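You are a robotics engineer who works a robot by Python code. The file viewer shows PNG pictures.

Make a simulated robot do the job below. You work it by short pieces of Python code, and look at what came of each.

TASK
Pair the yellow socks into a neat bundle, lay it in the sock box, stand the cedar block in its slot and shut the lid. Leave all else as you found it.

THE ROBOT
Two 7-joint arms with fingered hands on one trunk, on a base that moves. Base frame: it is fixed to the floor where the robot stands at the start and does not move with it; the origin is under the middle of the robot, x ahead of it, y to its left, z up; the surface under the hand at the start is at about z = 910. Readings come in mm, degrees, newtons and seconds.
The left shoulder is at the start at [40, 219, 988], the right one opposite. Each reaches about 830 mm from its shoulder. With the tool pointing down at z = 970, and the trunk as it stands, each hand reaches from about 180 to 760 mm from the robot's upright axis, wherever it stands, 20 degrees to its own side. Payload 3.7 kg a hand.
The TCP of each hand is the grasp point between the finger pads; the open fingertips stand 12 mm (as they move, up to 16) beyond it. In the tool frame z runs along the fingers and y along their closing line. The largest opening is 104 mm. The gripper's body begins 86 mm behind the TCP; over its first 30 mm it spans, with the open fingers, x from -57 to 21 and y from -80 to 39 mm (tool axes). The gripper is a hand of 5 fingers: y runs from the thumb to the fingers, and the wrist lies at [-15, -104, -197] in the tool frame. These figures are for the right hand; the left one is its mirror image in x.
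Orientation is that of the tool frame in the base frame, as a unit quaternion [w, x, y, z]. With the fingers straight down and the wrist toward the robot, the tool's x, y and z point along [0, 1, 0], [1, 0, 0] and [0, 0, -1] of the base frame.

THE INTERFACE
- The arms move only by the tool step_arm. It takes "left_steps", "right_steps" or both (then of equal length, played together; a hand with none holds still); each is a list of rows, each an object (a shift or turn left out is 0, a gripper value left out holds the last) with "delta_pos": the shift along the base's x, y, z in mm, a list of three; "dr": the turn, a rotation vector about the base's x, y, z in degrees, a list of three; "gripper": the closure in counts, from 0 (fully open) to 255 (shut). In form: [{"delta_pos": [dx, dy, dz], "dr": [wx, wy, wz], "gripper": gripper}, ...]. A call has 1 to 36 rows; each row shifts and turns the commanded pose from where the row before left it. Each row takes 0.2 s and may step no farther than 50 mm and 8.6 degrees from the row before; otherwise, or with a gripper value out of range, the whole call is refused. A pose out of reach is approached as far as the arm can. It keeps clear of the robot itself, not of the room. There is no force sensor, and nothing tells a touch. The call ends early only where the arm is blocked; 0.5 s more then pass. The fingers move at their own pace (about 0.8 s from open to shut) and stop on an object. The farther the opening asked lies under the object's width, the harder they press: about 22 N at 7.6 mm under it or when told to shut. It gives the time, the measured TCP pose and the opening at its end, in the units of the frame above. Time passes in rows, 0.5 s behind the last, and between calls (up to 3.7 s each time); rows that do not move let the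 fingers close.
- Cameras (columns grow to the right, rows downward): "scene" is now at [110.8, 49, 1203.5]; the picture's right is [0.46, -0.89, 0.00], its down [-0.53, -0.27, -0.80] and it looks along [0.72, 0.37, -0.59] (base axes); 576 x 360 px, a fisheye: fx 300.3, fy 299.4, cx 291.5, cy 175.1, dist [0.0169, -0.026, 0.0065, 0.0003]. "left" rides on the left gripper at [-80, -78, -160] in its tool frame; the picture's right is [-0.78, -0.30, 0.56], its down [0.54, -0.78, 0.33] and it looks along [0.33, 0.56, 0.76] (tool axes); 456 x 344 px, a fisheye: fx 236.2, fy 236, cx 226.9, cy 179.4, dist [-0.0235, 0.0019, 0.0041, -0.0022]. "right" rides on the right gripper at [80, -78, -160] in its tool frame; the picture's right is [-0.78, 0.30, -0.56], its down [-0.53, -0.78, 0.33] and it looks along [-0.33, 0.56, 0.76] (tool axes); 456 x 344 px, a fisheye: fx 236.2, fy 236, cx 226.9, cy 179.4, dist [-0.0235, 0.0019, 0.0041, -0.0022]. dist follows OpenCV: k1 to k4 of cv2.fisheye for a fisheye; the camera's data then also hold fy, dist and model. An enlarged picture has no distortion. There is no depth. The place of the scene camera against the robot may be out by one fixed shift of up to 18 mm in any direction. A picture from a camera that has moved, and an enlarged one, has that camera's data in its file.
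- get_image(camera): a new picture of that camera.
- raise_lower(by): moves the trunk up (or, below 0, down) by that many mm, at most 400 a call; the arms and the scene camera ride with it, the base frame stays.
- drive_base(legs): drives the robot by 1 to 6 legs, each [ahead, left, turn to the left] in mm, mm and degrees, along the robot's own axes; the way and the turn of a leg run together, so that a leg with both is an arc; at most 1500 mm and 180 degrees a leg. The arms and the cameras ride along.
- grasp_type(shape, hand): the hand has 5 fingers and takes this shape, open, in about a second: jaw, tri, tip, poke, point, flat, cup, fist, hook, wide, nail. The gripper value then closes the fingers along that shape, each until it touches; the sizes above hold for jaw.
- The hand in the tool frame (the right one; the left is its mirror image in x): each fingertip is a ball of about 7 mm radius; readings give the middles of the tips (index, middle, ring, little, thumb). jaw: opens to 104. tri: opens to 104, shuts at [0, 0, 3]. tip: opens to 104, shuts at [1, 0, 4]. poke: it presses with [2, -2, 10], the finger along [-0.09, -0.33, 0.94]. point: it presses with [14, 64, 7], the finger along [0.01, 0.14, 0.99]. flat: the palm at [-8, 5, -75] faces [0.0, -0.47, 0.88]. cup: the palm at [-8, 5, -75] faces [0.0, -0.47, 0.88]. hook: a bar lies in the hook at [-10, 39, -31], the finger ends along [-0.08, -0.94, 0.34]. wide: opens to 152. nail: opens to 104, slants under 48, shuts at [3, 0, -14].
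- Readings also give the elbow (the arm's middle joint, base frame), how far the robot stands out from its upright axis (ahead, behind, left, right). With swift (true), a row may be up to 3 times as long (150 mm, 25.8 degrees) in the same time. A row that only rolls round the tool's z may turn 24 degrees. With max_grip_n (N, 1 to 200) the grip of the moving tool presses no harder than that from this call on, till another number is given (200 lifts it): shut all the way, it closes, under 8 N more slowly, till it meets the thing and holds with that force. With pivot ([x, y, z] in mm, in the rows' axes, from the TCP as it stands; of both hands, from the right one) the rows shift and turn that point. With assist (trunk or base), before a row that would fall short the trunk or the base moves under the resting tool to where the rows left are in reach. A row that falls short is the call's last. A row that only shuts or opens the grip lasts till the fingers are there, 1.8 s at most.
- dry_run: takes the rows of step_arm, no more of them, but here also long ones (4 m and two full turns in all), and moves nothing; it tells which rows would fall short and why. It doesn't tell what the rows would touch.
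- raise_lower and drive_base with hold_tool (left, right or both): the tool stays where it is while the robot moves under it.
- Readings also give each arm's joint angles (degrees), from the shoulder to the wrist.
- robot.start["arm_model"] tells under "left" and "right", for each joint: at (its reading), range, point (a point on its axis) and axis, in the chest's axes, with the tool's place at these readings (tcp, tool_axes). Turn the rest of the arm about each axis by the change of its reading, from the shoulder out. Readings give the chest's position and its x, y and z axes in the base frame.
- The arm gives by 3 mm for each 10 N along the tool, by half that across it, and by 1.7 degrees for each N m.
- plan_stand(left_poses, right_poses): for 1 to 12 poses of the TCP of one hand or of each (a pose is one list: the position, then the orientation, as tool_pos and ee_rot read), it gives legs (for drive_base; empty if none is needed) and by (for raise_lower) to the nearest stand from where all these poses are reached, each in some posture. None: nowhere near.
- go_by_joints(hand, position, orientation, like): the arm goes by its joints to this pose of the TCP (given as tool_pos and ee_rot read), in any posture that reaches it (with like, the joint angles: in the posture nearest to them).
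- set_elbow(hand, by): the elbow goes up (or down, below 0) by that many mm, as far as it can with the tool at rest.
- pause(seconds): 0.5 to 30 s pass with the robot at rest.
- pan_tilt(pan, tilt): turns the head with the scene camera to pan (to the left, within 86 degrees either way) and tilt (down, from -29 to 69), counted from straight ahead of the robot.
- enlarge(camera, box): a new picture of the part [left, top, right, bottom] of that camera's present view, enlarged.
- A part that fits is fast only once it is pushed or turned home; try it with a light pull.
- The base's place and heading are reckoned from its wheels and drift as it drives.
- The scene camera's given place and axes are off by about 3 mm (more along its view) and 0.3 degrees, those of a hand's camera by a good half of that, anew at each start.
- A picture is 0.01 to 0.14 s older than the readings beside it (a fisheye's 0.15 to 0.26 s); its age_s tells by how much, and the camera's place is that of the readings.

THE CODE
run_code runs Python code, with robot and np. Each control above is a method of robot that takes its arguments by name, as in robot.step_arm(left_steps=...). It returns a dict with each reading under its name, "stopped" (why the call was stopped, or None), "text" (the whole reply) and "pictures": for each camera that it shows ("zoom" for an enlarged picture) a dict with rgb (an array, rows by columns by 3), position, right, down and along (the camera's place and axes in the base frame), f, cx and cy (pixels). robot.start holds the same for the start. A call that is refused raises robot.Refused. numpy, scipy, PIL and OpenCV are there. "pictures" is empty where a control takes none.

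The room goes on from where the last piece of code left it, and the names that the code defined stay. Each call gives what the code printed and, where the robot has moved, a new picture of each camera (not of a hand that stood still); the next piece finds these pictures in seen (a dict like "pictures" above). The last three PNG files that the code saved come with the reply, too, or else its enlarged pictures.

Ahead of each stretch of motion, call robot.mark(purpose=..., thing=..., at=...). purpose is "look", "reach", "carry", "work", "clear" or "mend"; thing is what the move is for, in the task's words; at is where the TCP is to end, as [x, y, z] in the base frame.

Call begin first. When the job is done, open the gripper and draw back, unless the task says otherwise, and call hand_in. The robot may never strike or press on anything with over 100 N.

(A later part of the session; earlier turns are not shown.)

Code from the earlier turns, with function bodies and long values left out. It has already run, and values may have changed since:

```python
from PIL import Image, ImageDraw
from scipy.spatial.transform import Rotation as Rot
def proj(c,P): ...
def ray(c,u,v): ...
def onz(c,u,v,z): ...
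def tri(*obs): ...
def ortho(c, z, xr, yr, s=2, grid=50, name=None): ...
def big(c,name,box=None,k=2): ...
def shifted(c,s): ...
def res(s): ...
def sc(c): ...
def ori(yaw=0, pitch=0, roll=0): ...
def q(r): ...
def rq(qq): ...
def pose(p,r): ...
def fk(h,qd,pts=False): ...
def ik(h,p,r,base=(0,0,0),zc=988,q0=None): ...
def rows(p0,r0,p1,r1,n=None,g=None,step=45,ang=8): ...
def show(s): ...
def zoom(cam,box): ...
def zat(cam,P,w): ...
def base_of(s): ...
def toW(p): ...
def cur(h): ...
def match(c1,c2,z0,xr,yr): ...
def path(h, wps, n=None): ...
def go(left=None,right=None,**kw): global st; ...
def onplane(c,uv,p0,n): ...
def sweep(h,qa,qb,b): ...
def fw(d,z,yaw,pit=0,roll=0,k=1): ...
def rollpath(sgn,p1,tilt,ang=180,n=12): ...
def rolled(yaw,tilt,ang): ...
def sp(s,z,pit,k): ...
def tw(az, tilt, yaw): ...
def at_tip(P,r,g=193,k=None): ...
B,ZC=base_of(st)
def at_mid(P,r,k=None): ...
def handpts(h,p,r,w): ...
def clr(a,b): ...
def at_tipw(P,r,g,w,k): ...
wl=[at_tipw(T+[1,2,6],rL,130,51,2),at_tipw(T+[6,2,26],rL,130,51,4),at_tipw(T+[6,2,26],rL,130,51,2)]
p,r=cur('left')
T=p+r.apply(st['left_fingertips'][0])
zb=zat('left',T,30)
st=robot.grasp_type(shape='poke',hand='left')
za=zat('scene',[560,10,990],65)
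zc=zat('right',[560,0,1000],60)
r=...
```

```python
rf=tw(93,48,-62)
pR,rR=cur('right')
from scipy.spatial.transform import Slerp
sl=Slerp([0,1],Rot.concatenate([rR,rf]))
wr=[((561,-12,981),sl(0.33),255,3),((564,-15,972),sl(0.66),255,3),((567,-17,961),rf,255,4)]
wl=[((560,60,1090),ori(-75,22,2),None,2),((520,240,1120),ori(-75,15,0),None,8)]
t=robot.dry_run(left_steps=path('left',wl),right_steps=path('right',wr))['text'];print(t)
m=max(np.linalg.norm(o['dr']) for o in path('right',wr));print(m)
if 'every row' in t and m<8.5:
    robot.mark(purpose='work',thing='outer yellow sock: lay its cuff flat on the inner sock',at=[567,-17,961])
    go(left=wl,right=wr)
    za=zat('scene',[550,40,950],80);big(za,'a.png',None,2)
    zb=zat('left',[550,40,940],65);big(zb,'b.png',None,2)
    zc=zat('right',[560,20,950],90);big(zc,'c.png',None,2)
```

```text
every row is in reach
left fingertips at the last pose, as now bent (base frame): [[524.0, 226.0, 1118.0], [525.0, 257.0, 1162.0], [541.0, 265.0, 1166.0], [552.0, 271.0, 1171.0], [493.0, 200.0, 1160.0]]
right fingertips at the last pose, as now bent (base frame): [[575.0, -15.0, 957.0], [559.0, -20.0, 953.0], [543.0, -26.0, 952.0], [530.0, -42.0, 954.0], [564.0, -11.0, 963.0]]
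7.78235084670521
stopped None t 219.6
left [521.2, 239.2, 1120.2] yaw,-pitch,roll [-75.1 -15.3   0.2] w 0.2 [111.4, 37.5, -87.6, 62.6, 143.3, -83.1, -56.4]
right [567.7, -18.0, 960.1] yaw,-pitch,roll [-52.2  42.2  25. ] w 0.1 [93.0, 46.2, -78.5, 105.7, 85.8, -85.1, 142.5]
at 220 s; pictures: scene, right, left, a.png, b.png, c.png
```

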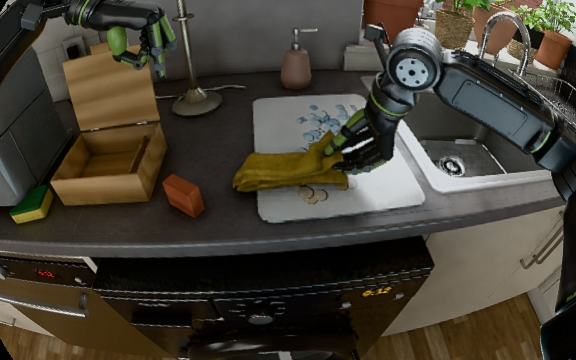

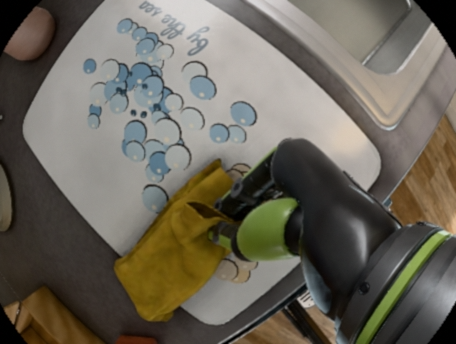

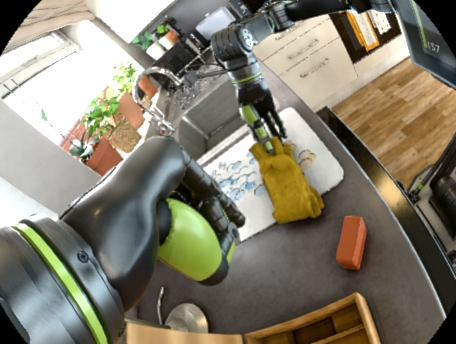

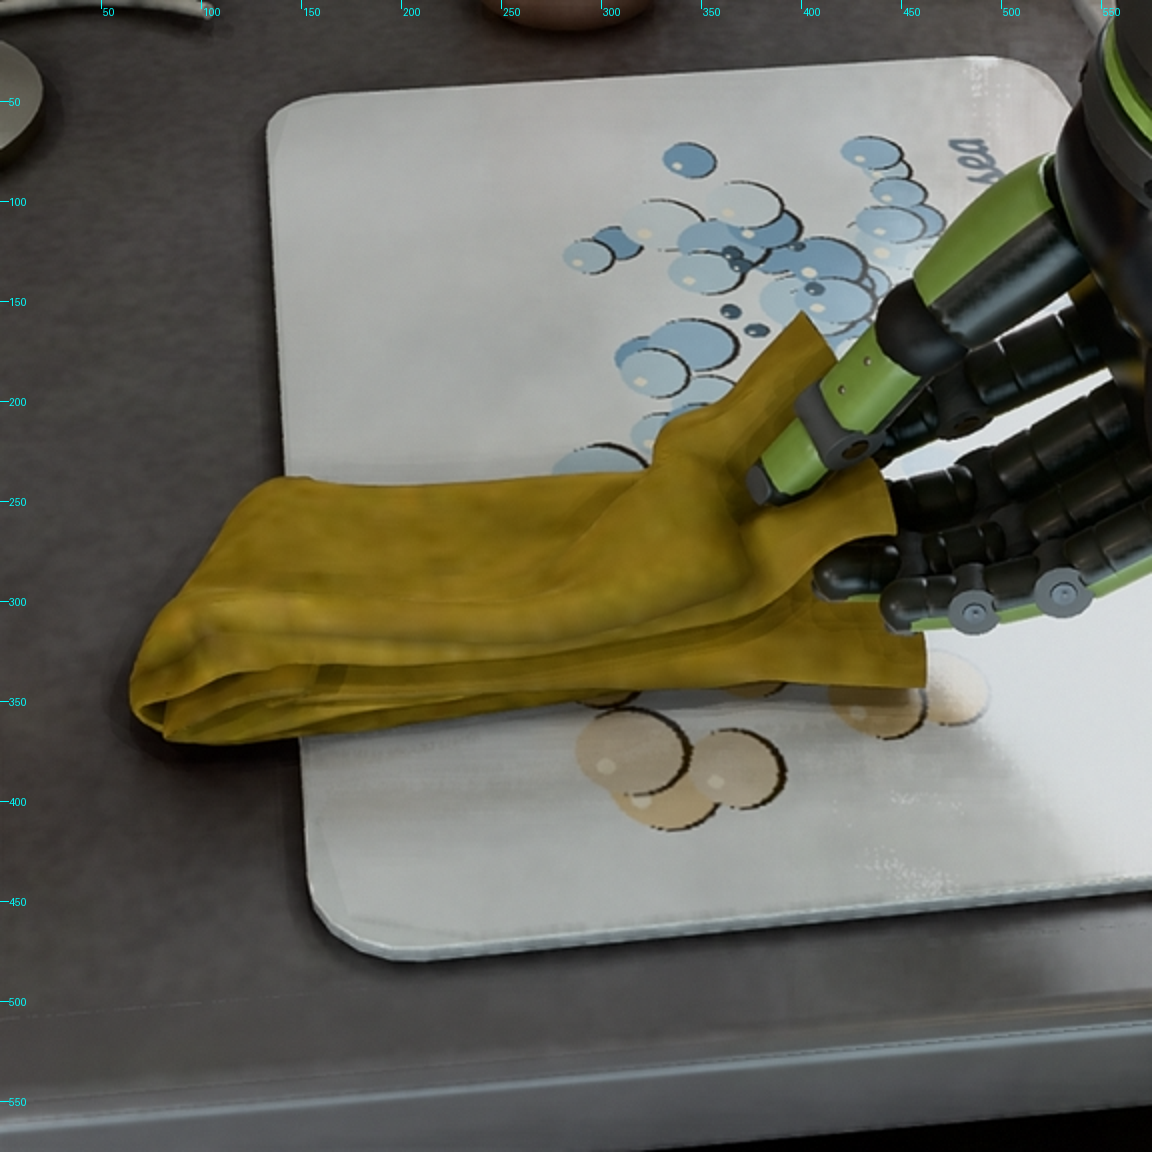

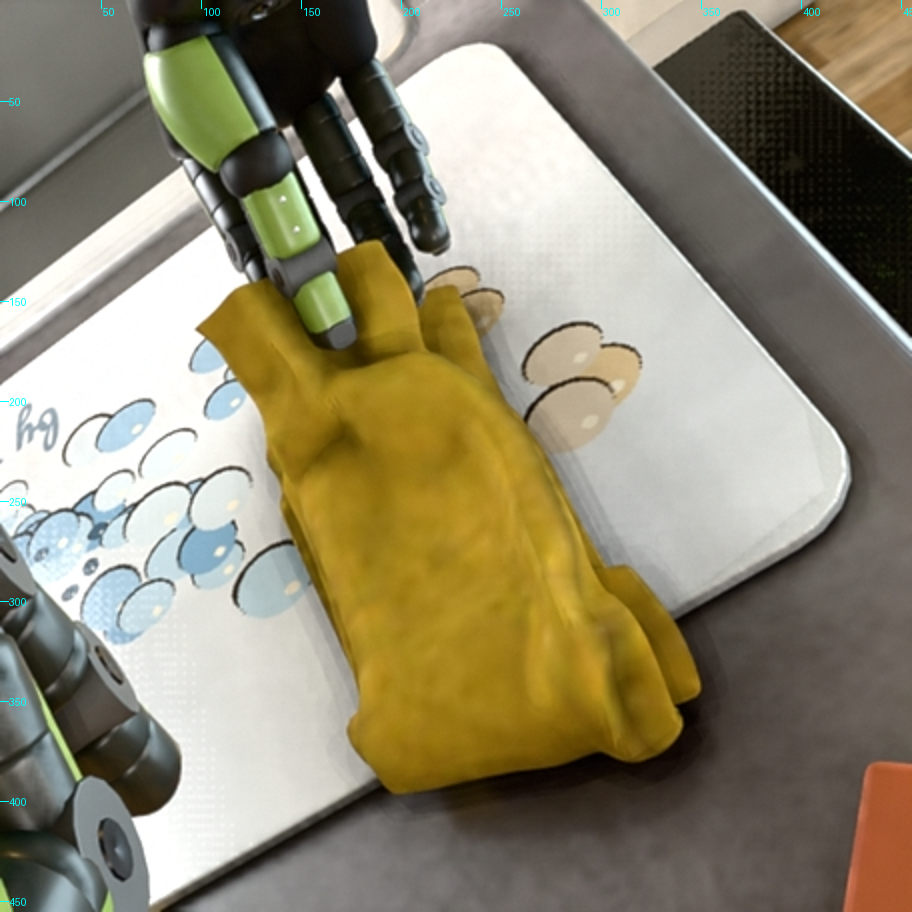

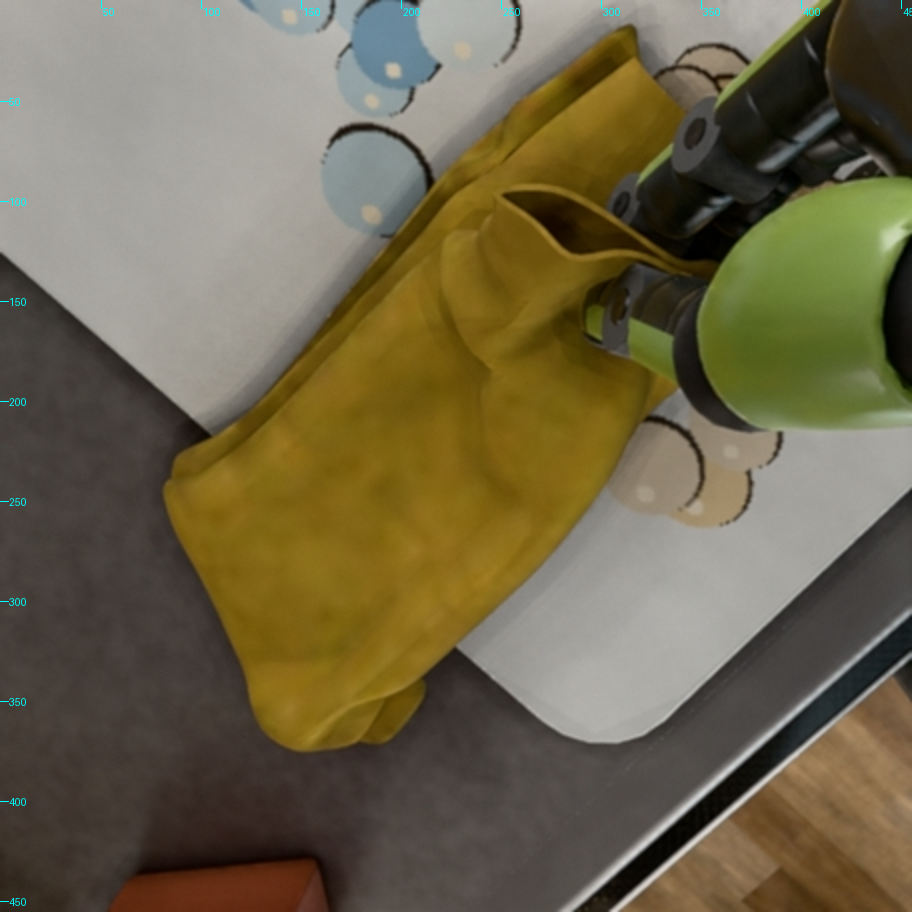

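```python
wr=[((567,-21,962),rf,195,1),((567,-22,963),rf,195,1),((569,-50,972),rf,195,2),((570,-75,995),tw(95,44,-50),170,2)]
robot.mark(purpose='clear',thing='yellow socks',at=[570,-75,995])
go(right=wr)
za=zat('scene',[550,40,950],80);big(za,'a.png',None,2)
zb=zat('left',[550,40,940],65);big(zb,'b.png',None,2)
zc=zat('right',[560,20,940],80);big(zc,'c.png',None,2)
```

```text
stopped None t 221.5
right [569.8, -74.8, 995.3] yaw,-pitch,roll [-40.5  34.8  29.3] w 36.1 [95.6, 55.0, -75.3, 109.2, 86.2, -87.3, 126.8]
at 221 s; pictures: scene, right, a.png, b.png, c.png
```

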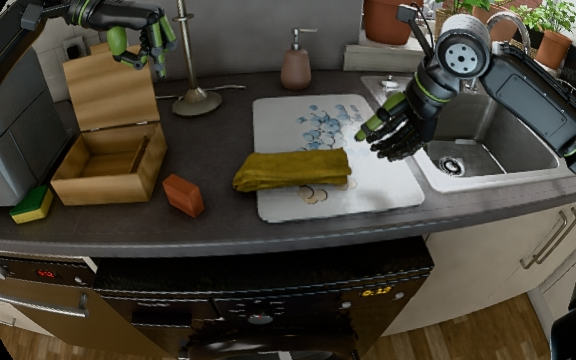

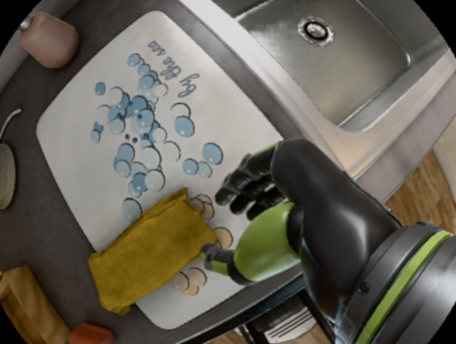

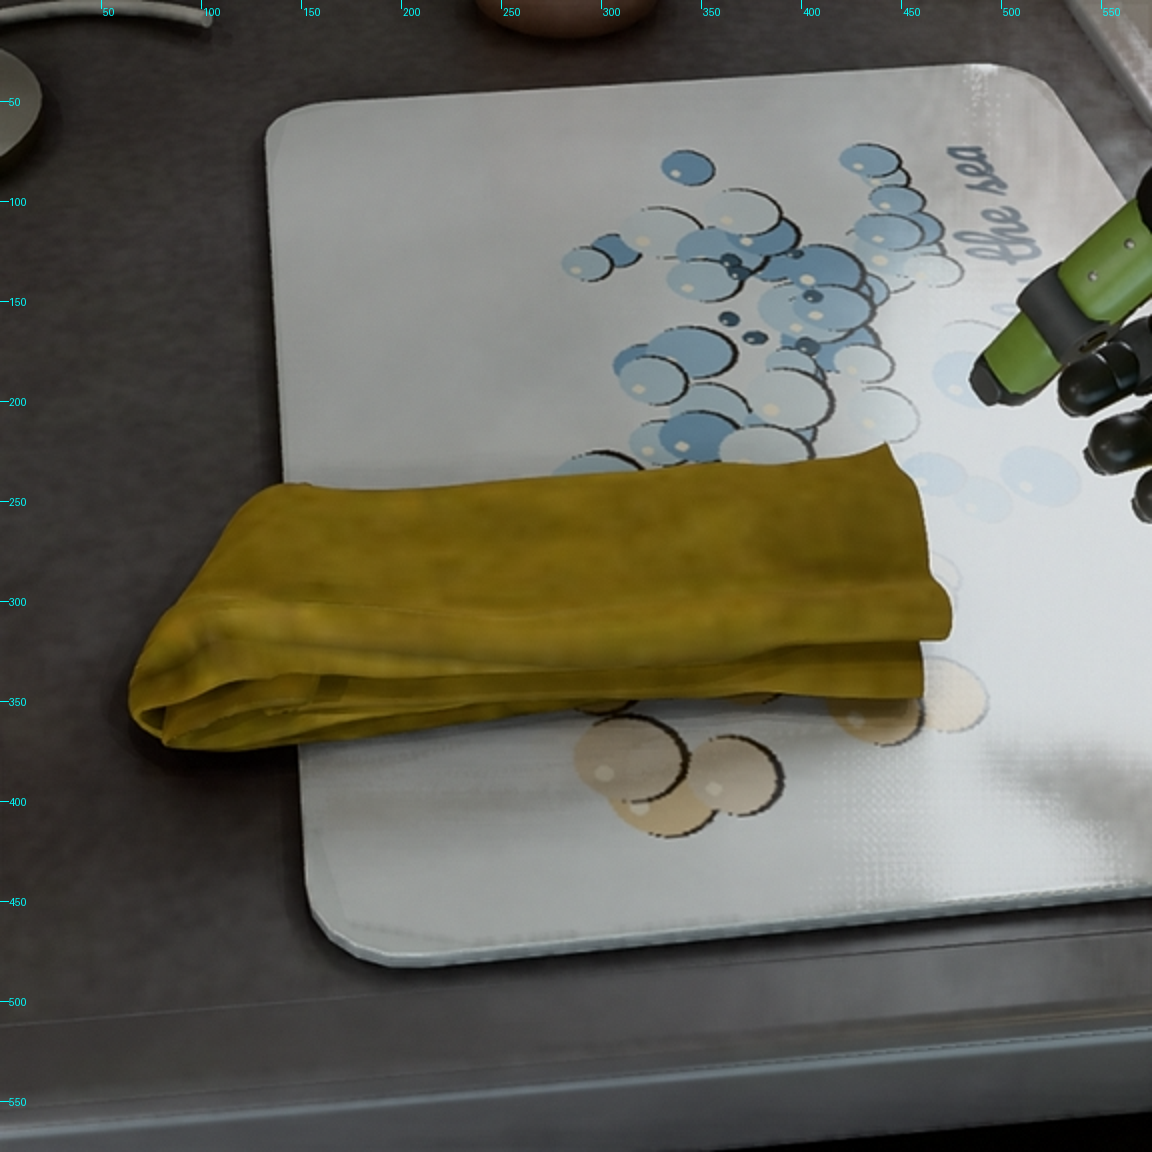

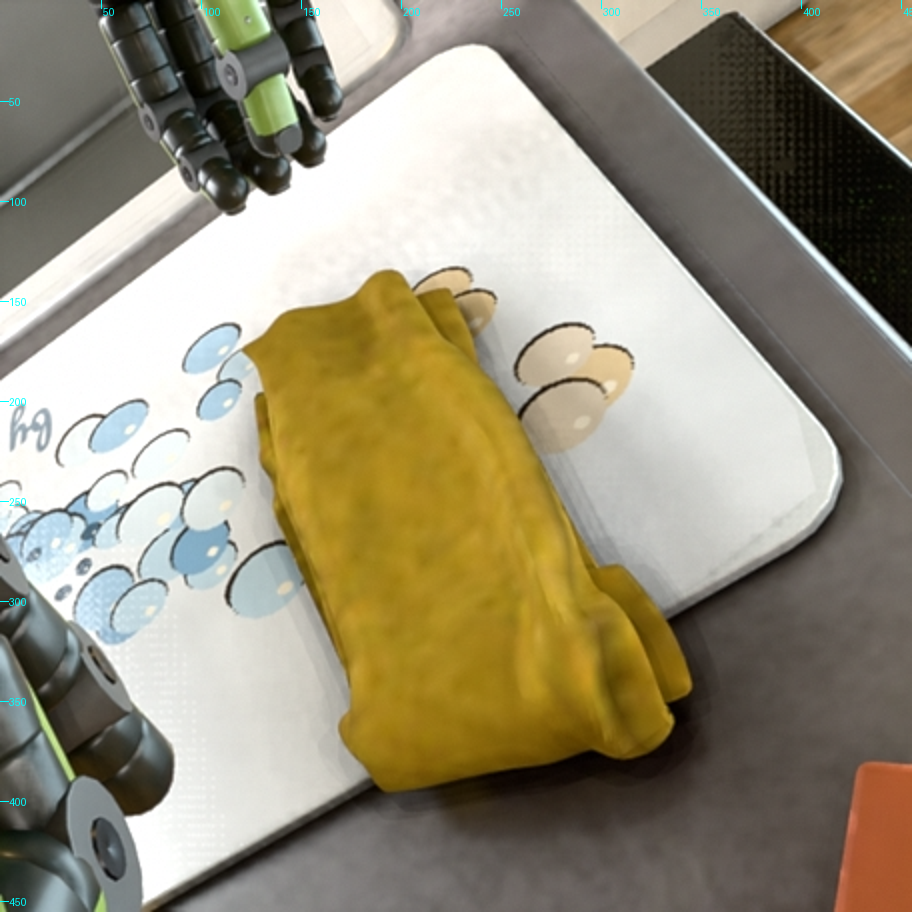

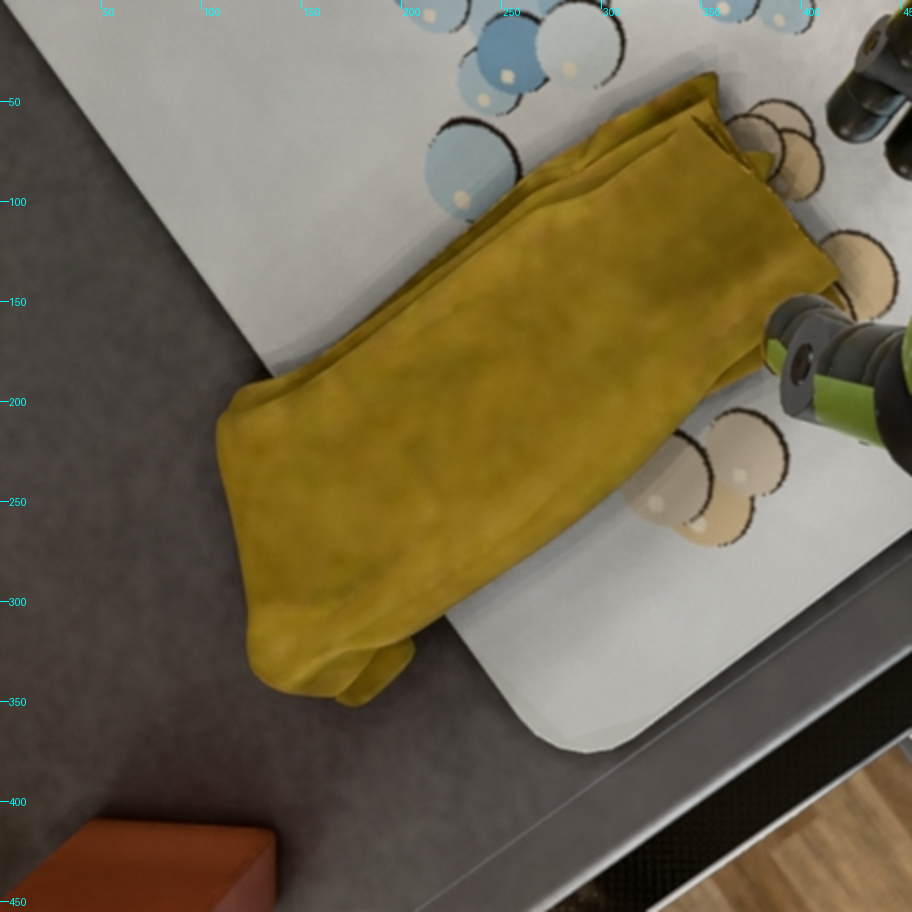

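```python
print('B far corner',tri((sc(za),443,221),(zb,122,174),(zc,346,58)))
print('B near corner',tri((sc(za),472,319),(zc,419,139)))
print('heel far',tri((sc(za),138,243),(zb,191,394),(zc,109,210)))
print('heel near A',tri((sc(za),82,372),(zb,344,346),(zc,180,352)))
print('heel near B',tri((sc(za),65,348),(zb,318,378),(zc,132,342)))
i1=ortho(zc,930,(450,650),(-80,200),3)
i2=ortho(zb,930,(450,650),(-80,200),3)
Image.fromarray(np.vstack([i1,i2])).save('a.png')
```

```text
B far corner (array([603.6, -35.3, 946.9]), [1.5, 0.9, 1.2])
B near corner (array([547.6, -52.1, 930.9]), [0.5, 0.5])
heel far (array([577.3, 131.3, 929.6]), [7.1, 6.4, 1.6])
heel near A (array([487.2, 130.3, 925.3]), [1.7, 3.5, 4.7])
heel near B (array([502.6, 146.3, 928.9]), [3.0, 2.5, 2.6])
at 221 s; pictures: a.png
```

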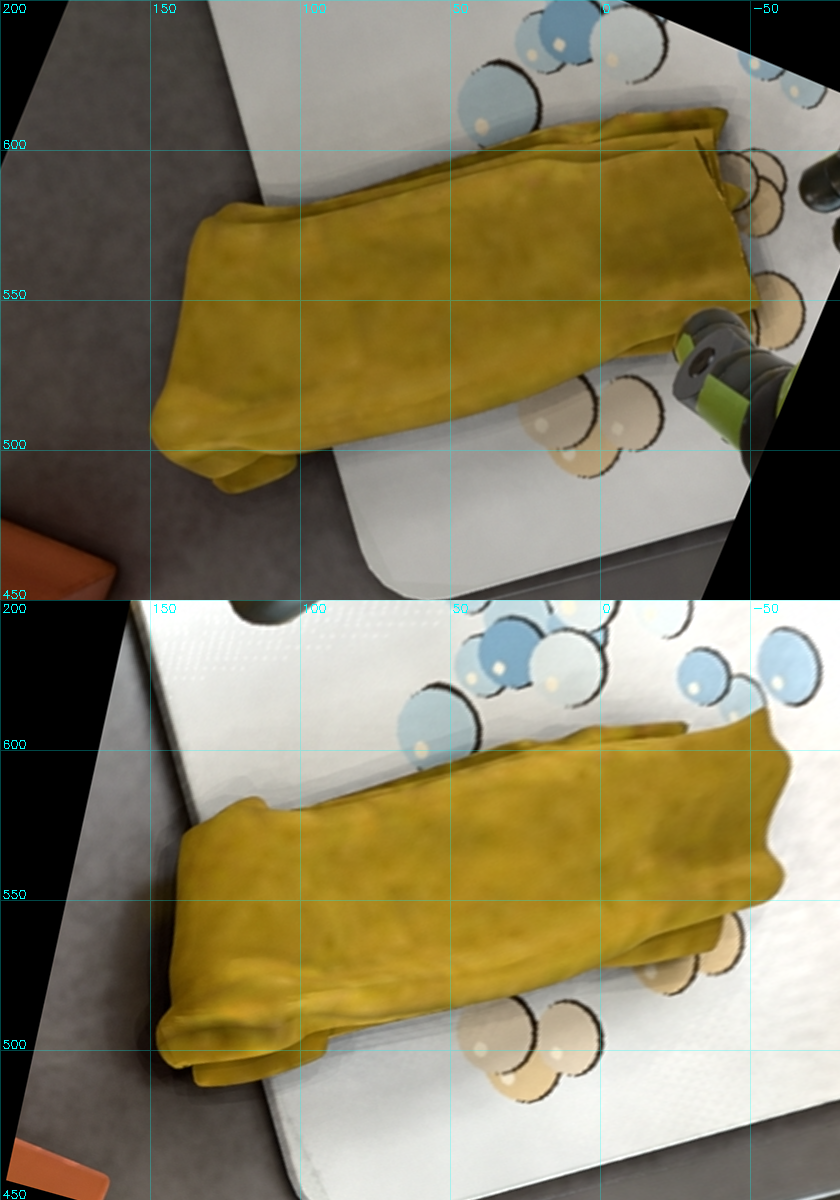

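```python
rg=ori(101,-7)
wr=[((565,-40,1025),tw(95,25,0),150,7),((545,50,1025),ori(55,0,6),130,7),((534,118,985),ori(96,-5),120,5),((533,121,962),rg,120,2)]
t=robot.dry_run(right_steps=path('right',wr))['text'];print(t)
m=max(np.linalg.norm(o['dr']) for o in path('right',wr));print(m)
if 'every row' in t and m<8.55:
    robot.mark(purpose='reach',thing='heel end of the paired socks',at=[533,121,929])
    go(right=wr)
    za=zat('scene',[540,90,950],70);big(za,'a.png',None,2)
    zb=zat('left',[540,100,940],60);big(zb,'b.png',None,2)
    zc=zat('right',[540,90,940],90);big(zc,'c.png',None,2)
```

```text
every row is in reach
right fingertips at the last pose, as now bent (base frame): [[522.0, 143.0, 955.0], [538.0, 148.0, 955.0], [555.0, 151.0, 959.0], [568.0, 157.0, 971.0], [537.0, 97.0, 963.0]]
8.39242942745107
stopped None t 226.8
right [532.6, 121.6, 962.3] yaw,-pitch,roll [1.007e+02 7.000e+00 1.000e-01] w 53.4 [92.0, 16.2, -74.9, 74.3, 101.5, -79.0, -27.6]
at 227 s; pictures: scene, right, a.png, b.png, c.png
```

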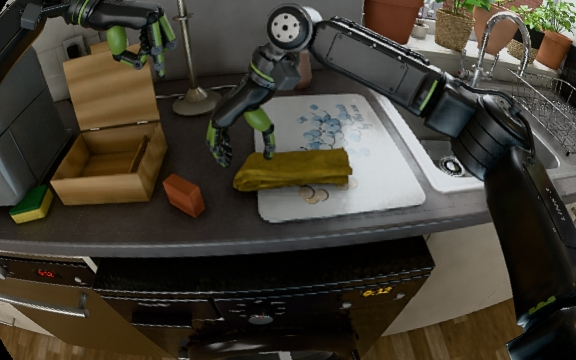

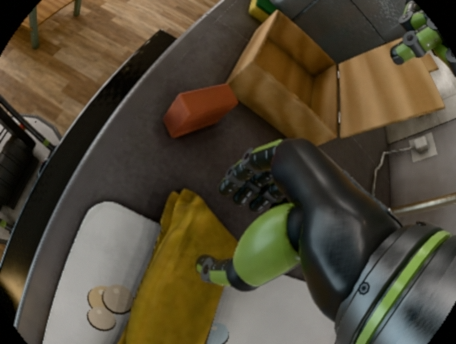

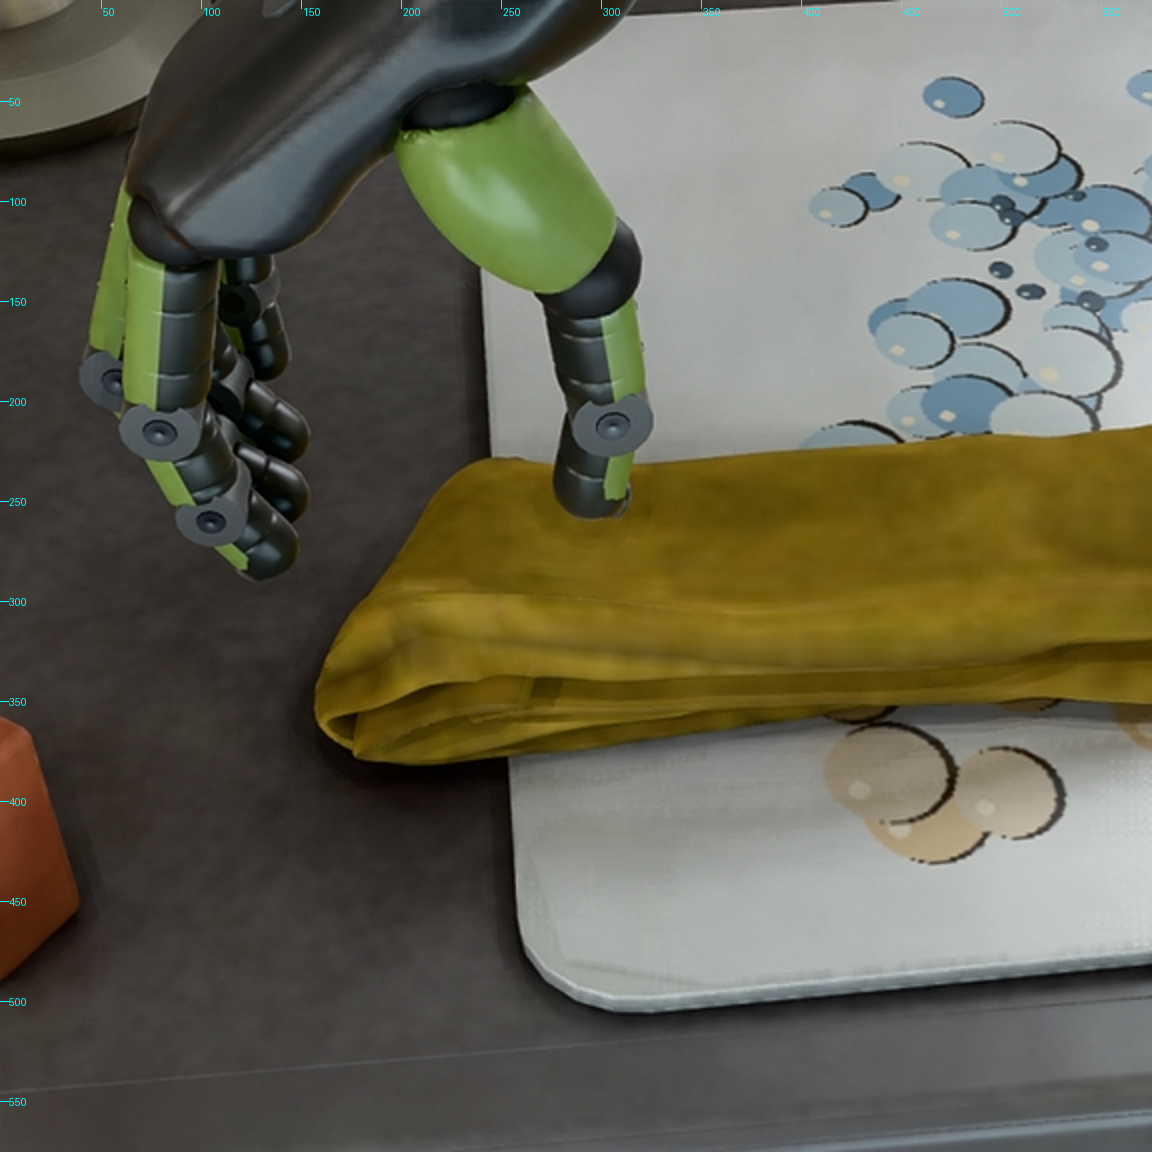

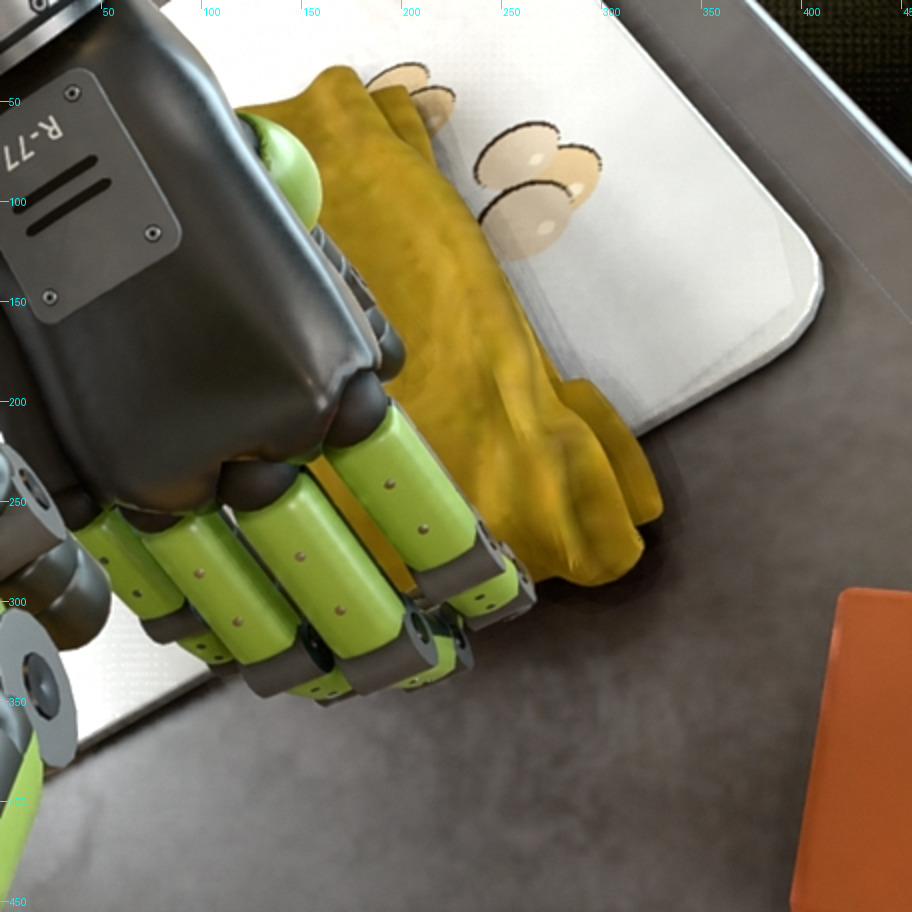

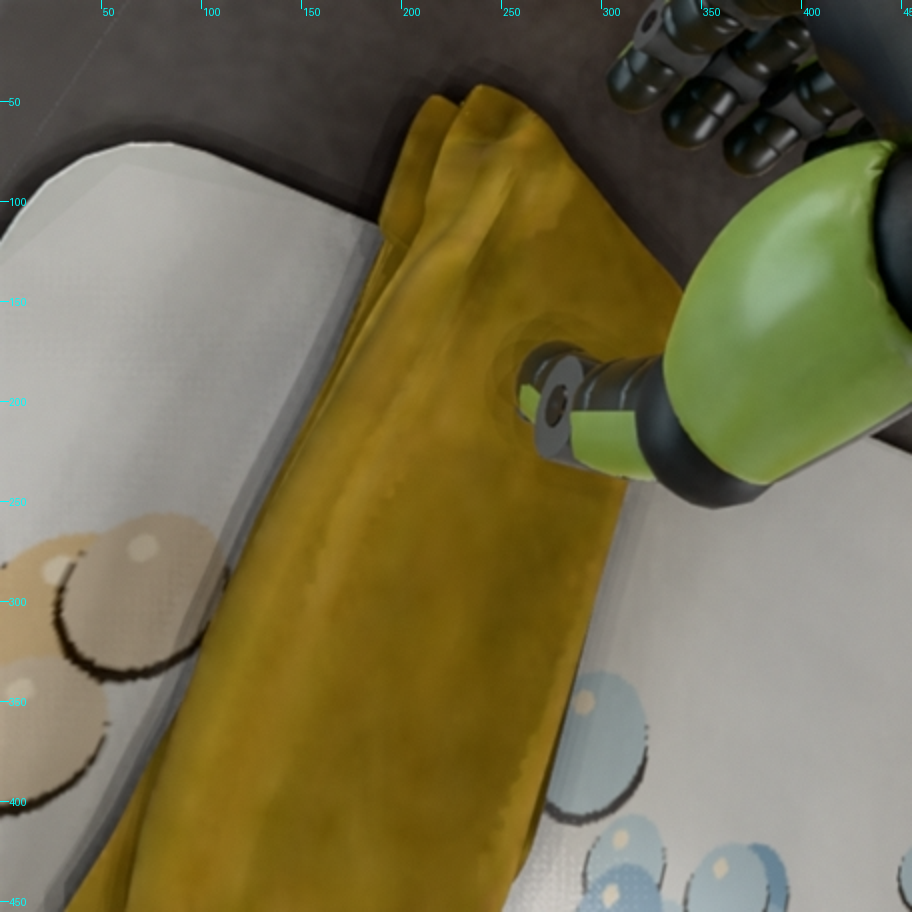

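```python
robot.mark(purpose='reach',thing='heel end of the paired socks',at=[535,118,929])
go(right=[((535,119,942),rg,100,1),((535,118,929),rg,100,2),((535,118,929),rg,160,1),((535,118,930),rg,210,1),((535,118,931.5),rg,255,2),((535,118,931.5),rg,255,1)])
print(st['right_fingertips'])
za=zat('scene',[540,70,950],75);big(za,'a.png',None,2)
zb=zat('left',[540,100,940],60);big(zb,'b.png',None,2)
zc=zat('right',[540,90,940],90);big(zc,'c.png',None,2)
```

```text
stopped None t 229.4
right [535.3, 117.5, 932.1] yaw,-pitch,roll [1.012e+02 7.200e+00 1.000e-01] w 1.8 [89.6, 17.5, -76.9, 75.8, 100.7, -76.1, -29.0]
[[7.1, 6.0, 5.4], [-11.4, 5.6, 3.3], [-28.2, 2.9, -0.3], [-43.0, 8.6, -11.8], [-1.2, -18.6, 4.0]]
at 230 s; pictures: scene, right, a.png, b.png, c.png
```

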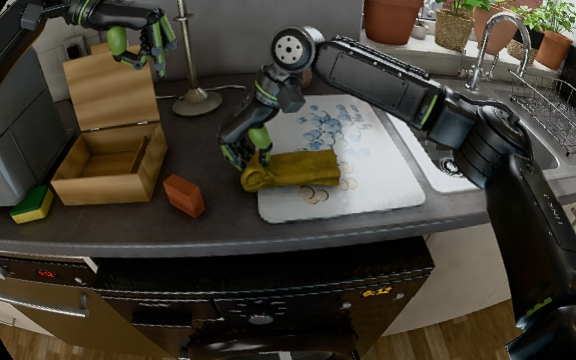

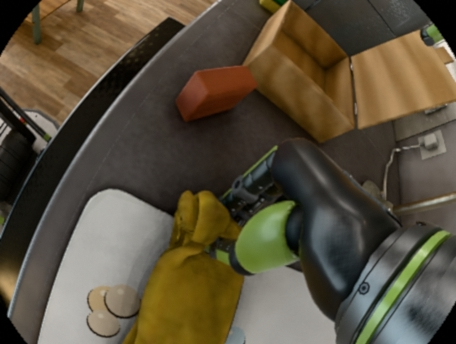

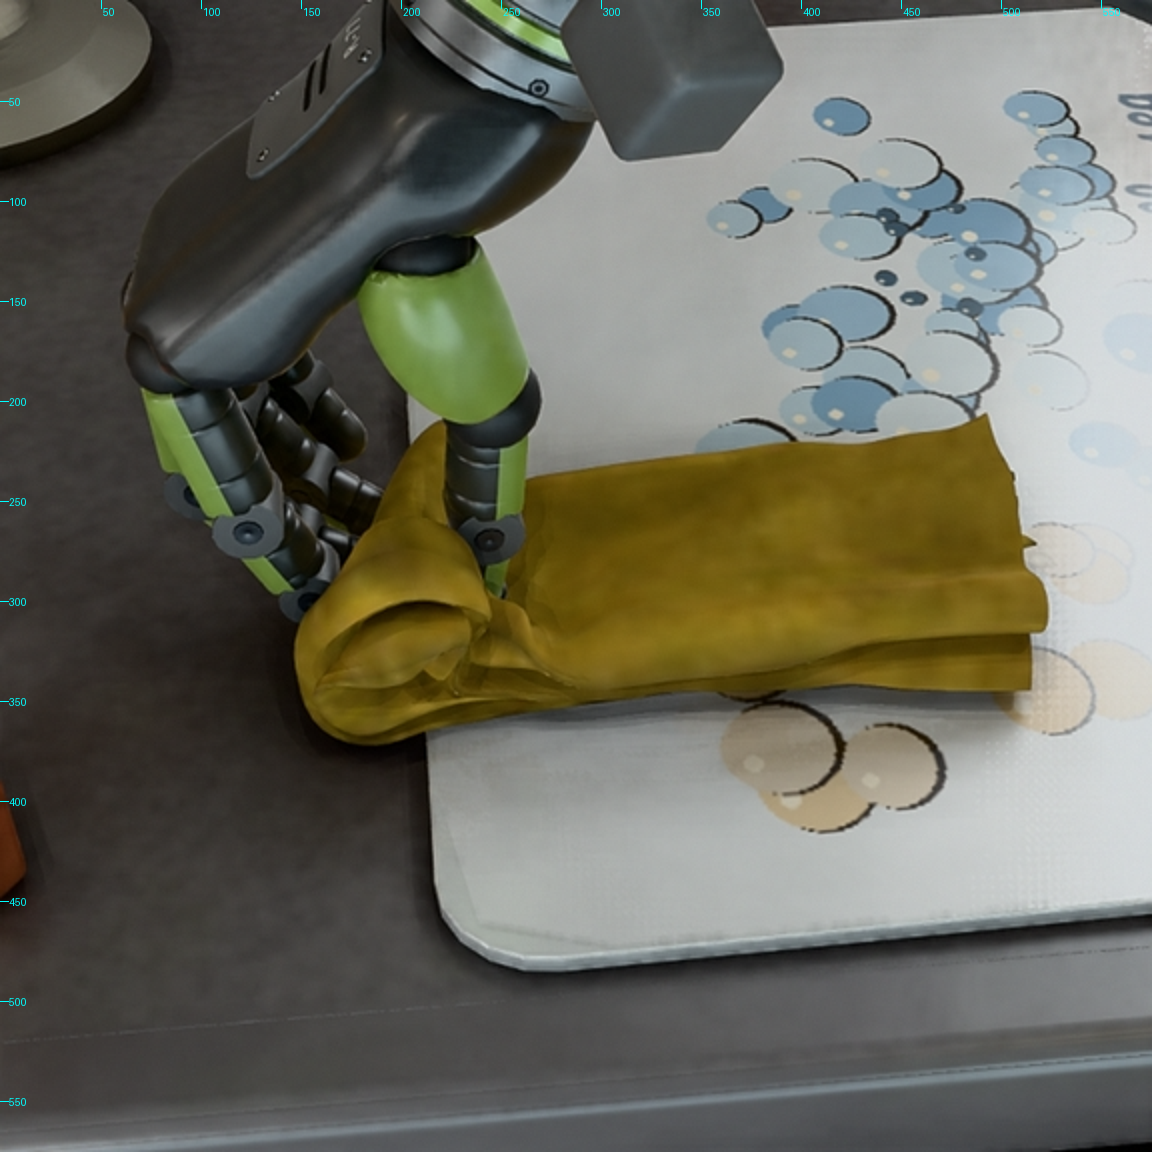

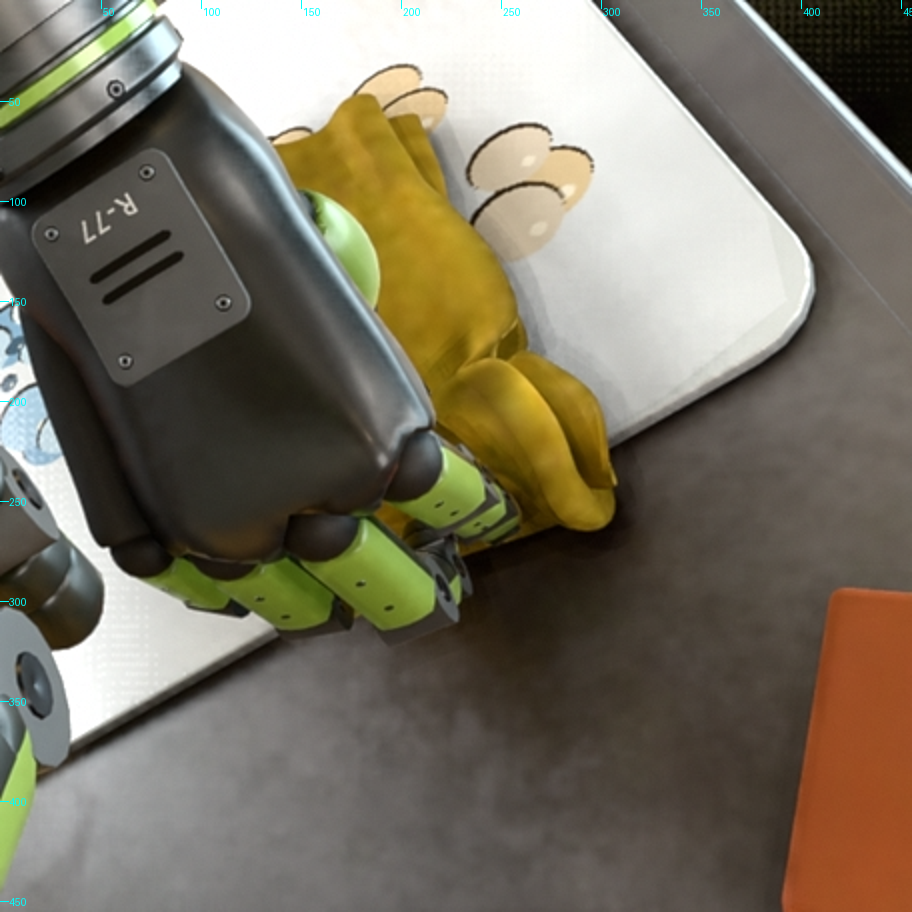

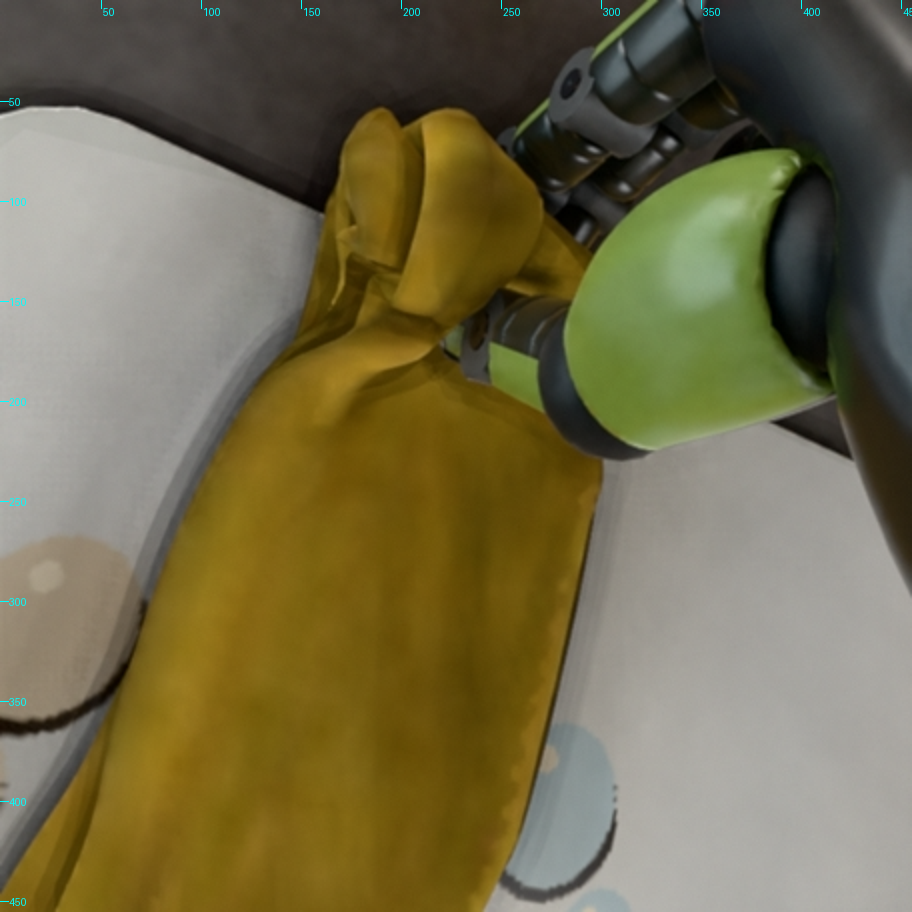

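```python
def ax(y,z): return (535+(118-y)*0.225,y,z)
wr=[(ax(116,944),ori(101,-6),255,2),(ax(102,974),ori(102,0),255,2),(ax(72,997),ori(102,8),255,2),(ax(42,1001),ori(103,16),255,2),(ax(18,990),ori(103,23),255,2)]
robot.mark(purpose='work',thing='fold the paired socks over into a bundle',at=[562,-3,965])
go(right=wr)
print(st['right_fingertips'])
za=zat('scene',[550,40,960],70);big(za,'a.png',None,2)
zb=zat('left',[550,40,950],55);big(zb,'b.png',None,2)
zc=zat('right',[560,20,950],90);big(zc,'c.png',None,2)
```

```text
stopped None t 233.1
right [556.4, 18.5, 988.5] yaw,-pitch,roll [103.2 -23.1  -0.2] w 0.0 [75.6, 40.5, -57.0, 84.8, 120.7, -70.8, -49.2]
[[7.0, 4.6, 5.2], [-7.1, 3.8, 5.8], [-27.5, 0.4, 1.0], [-42.3, 2.2, -11.6], [0.0, -14.3, 4.3]]
at 233 s; pictures: scene, right, a.png, b.png, c.png
```

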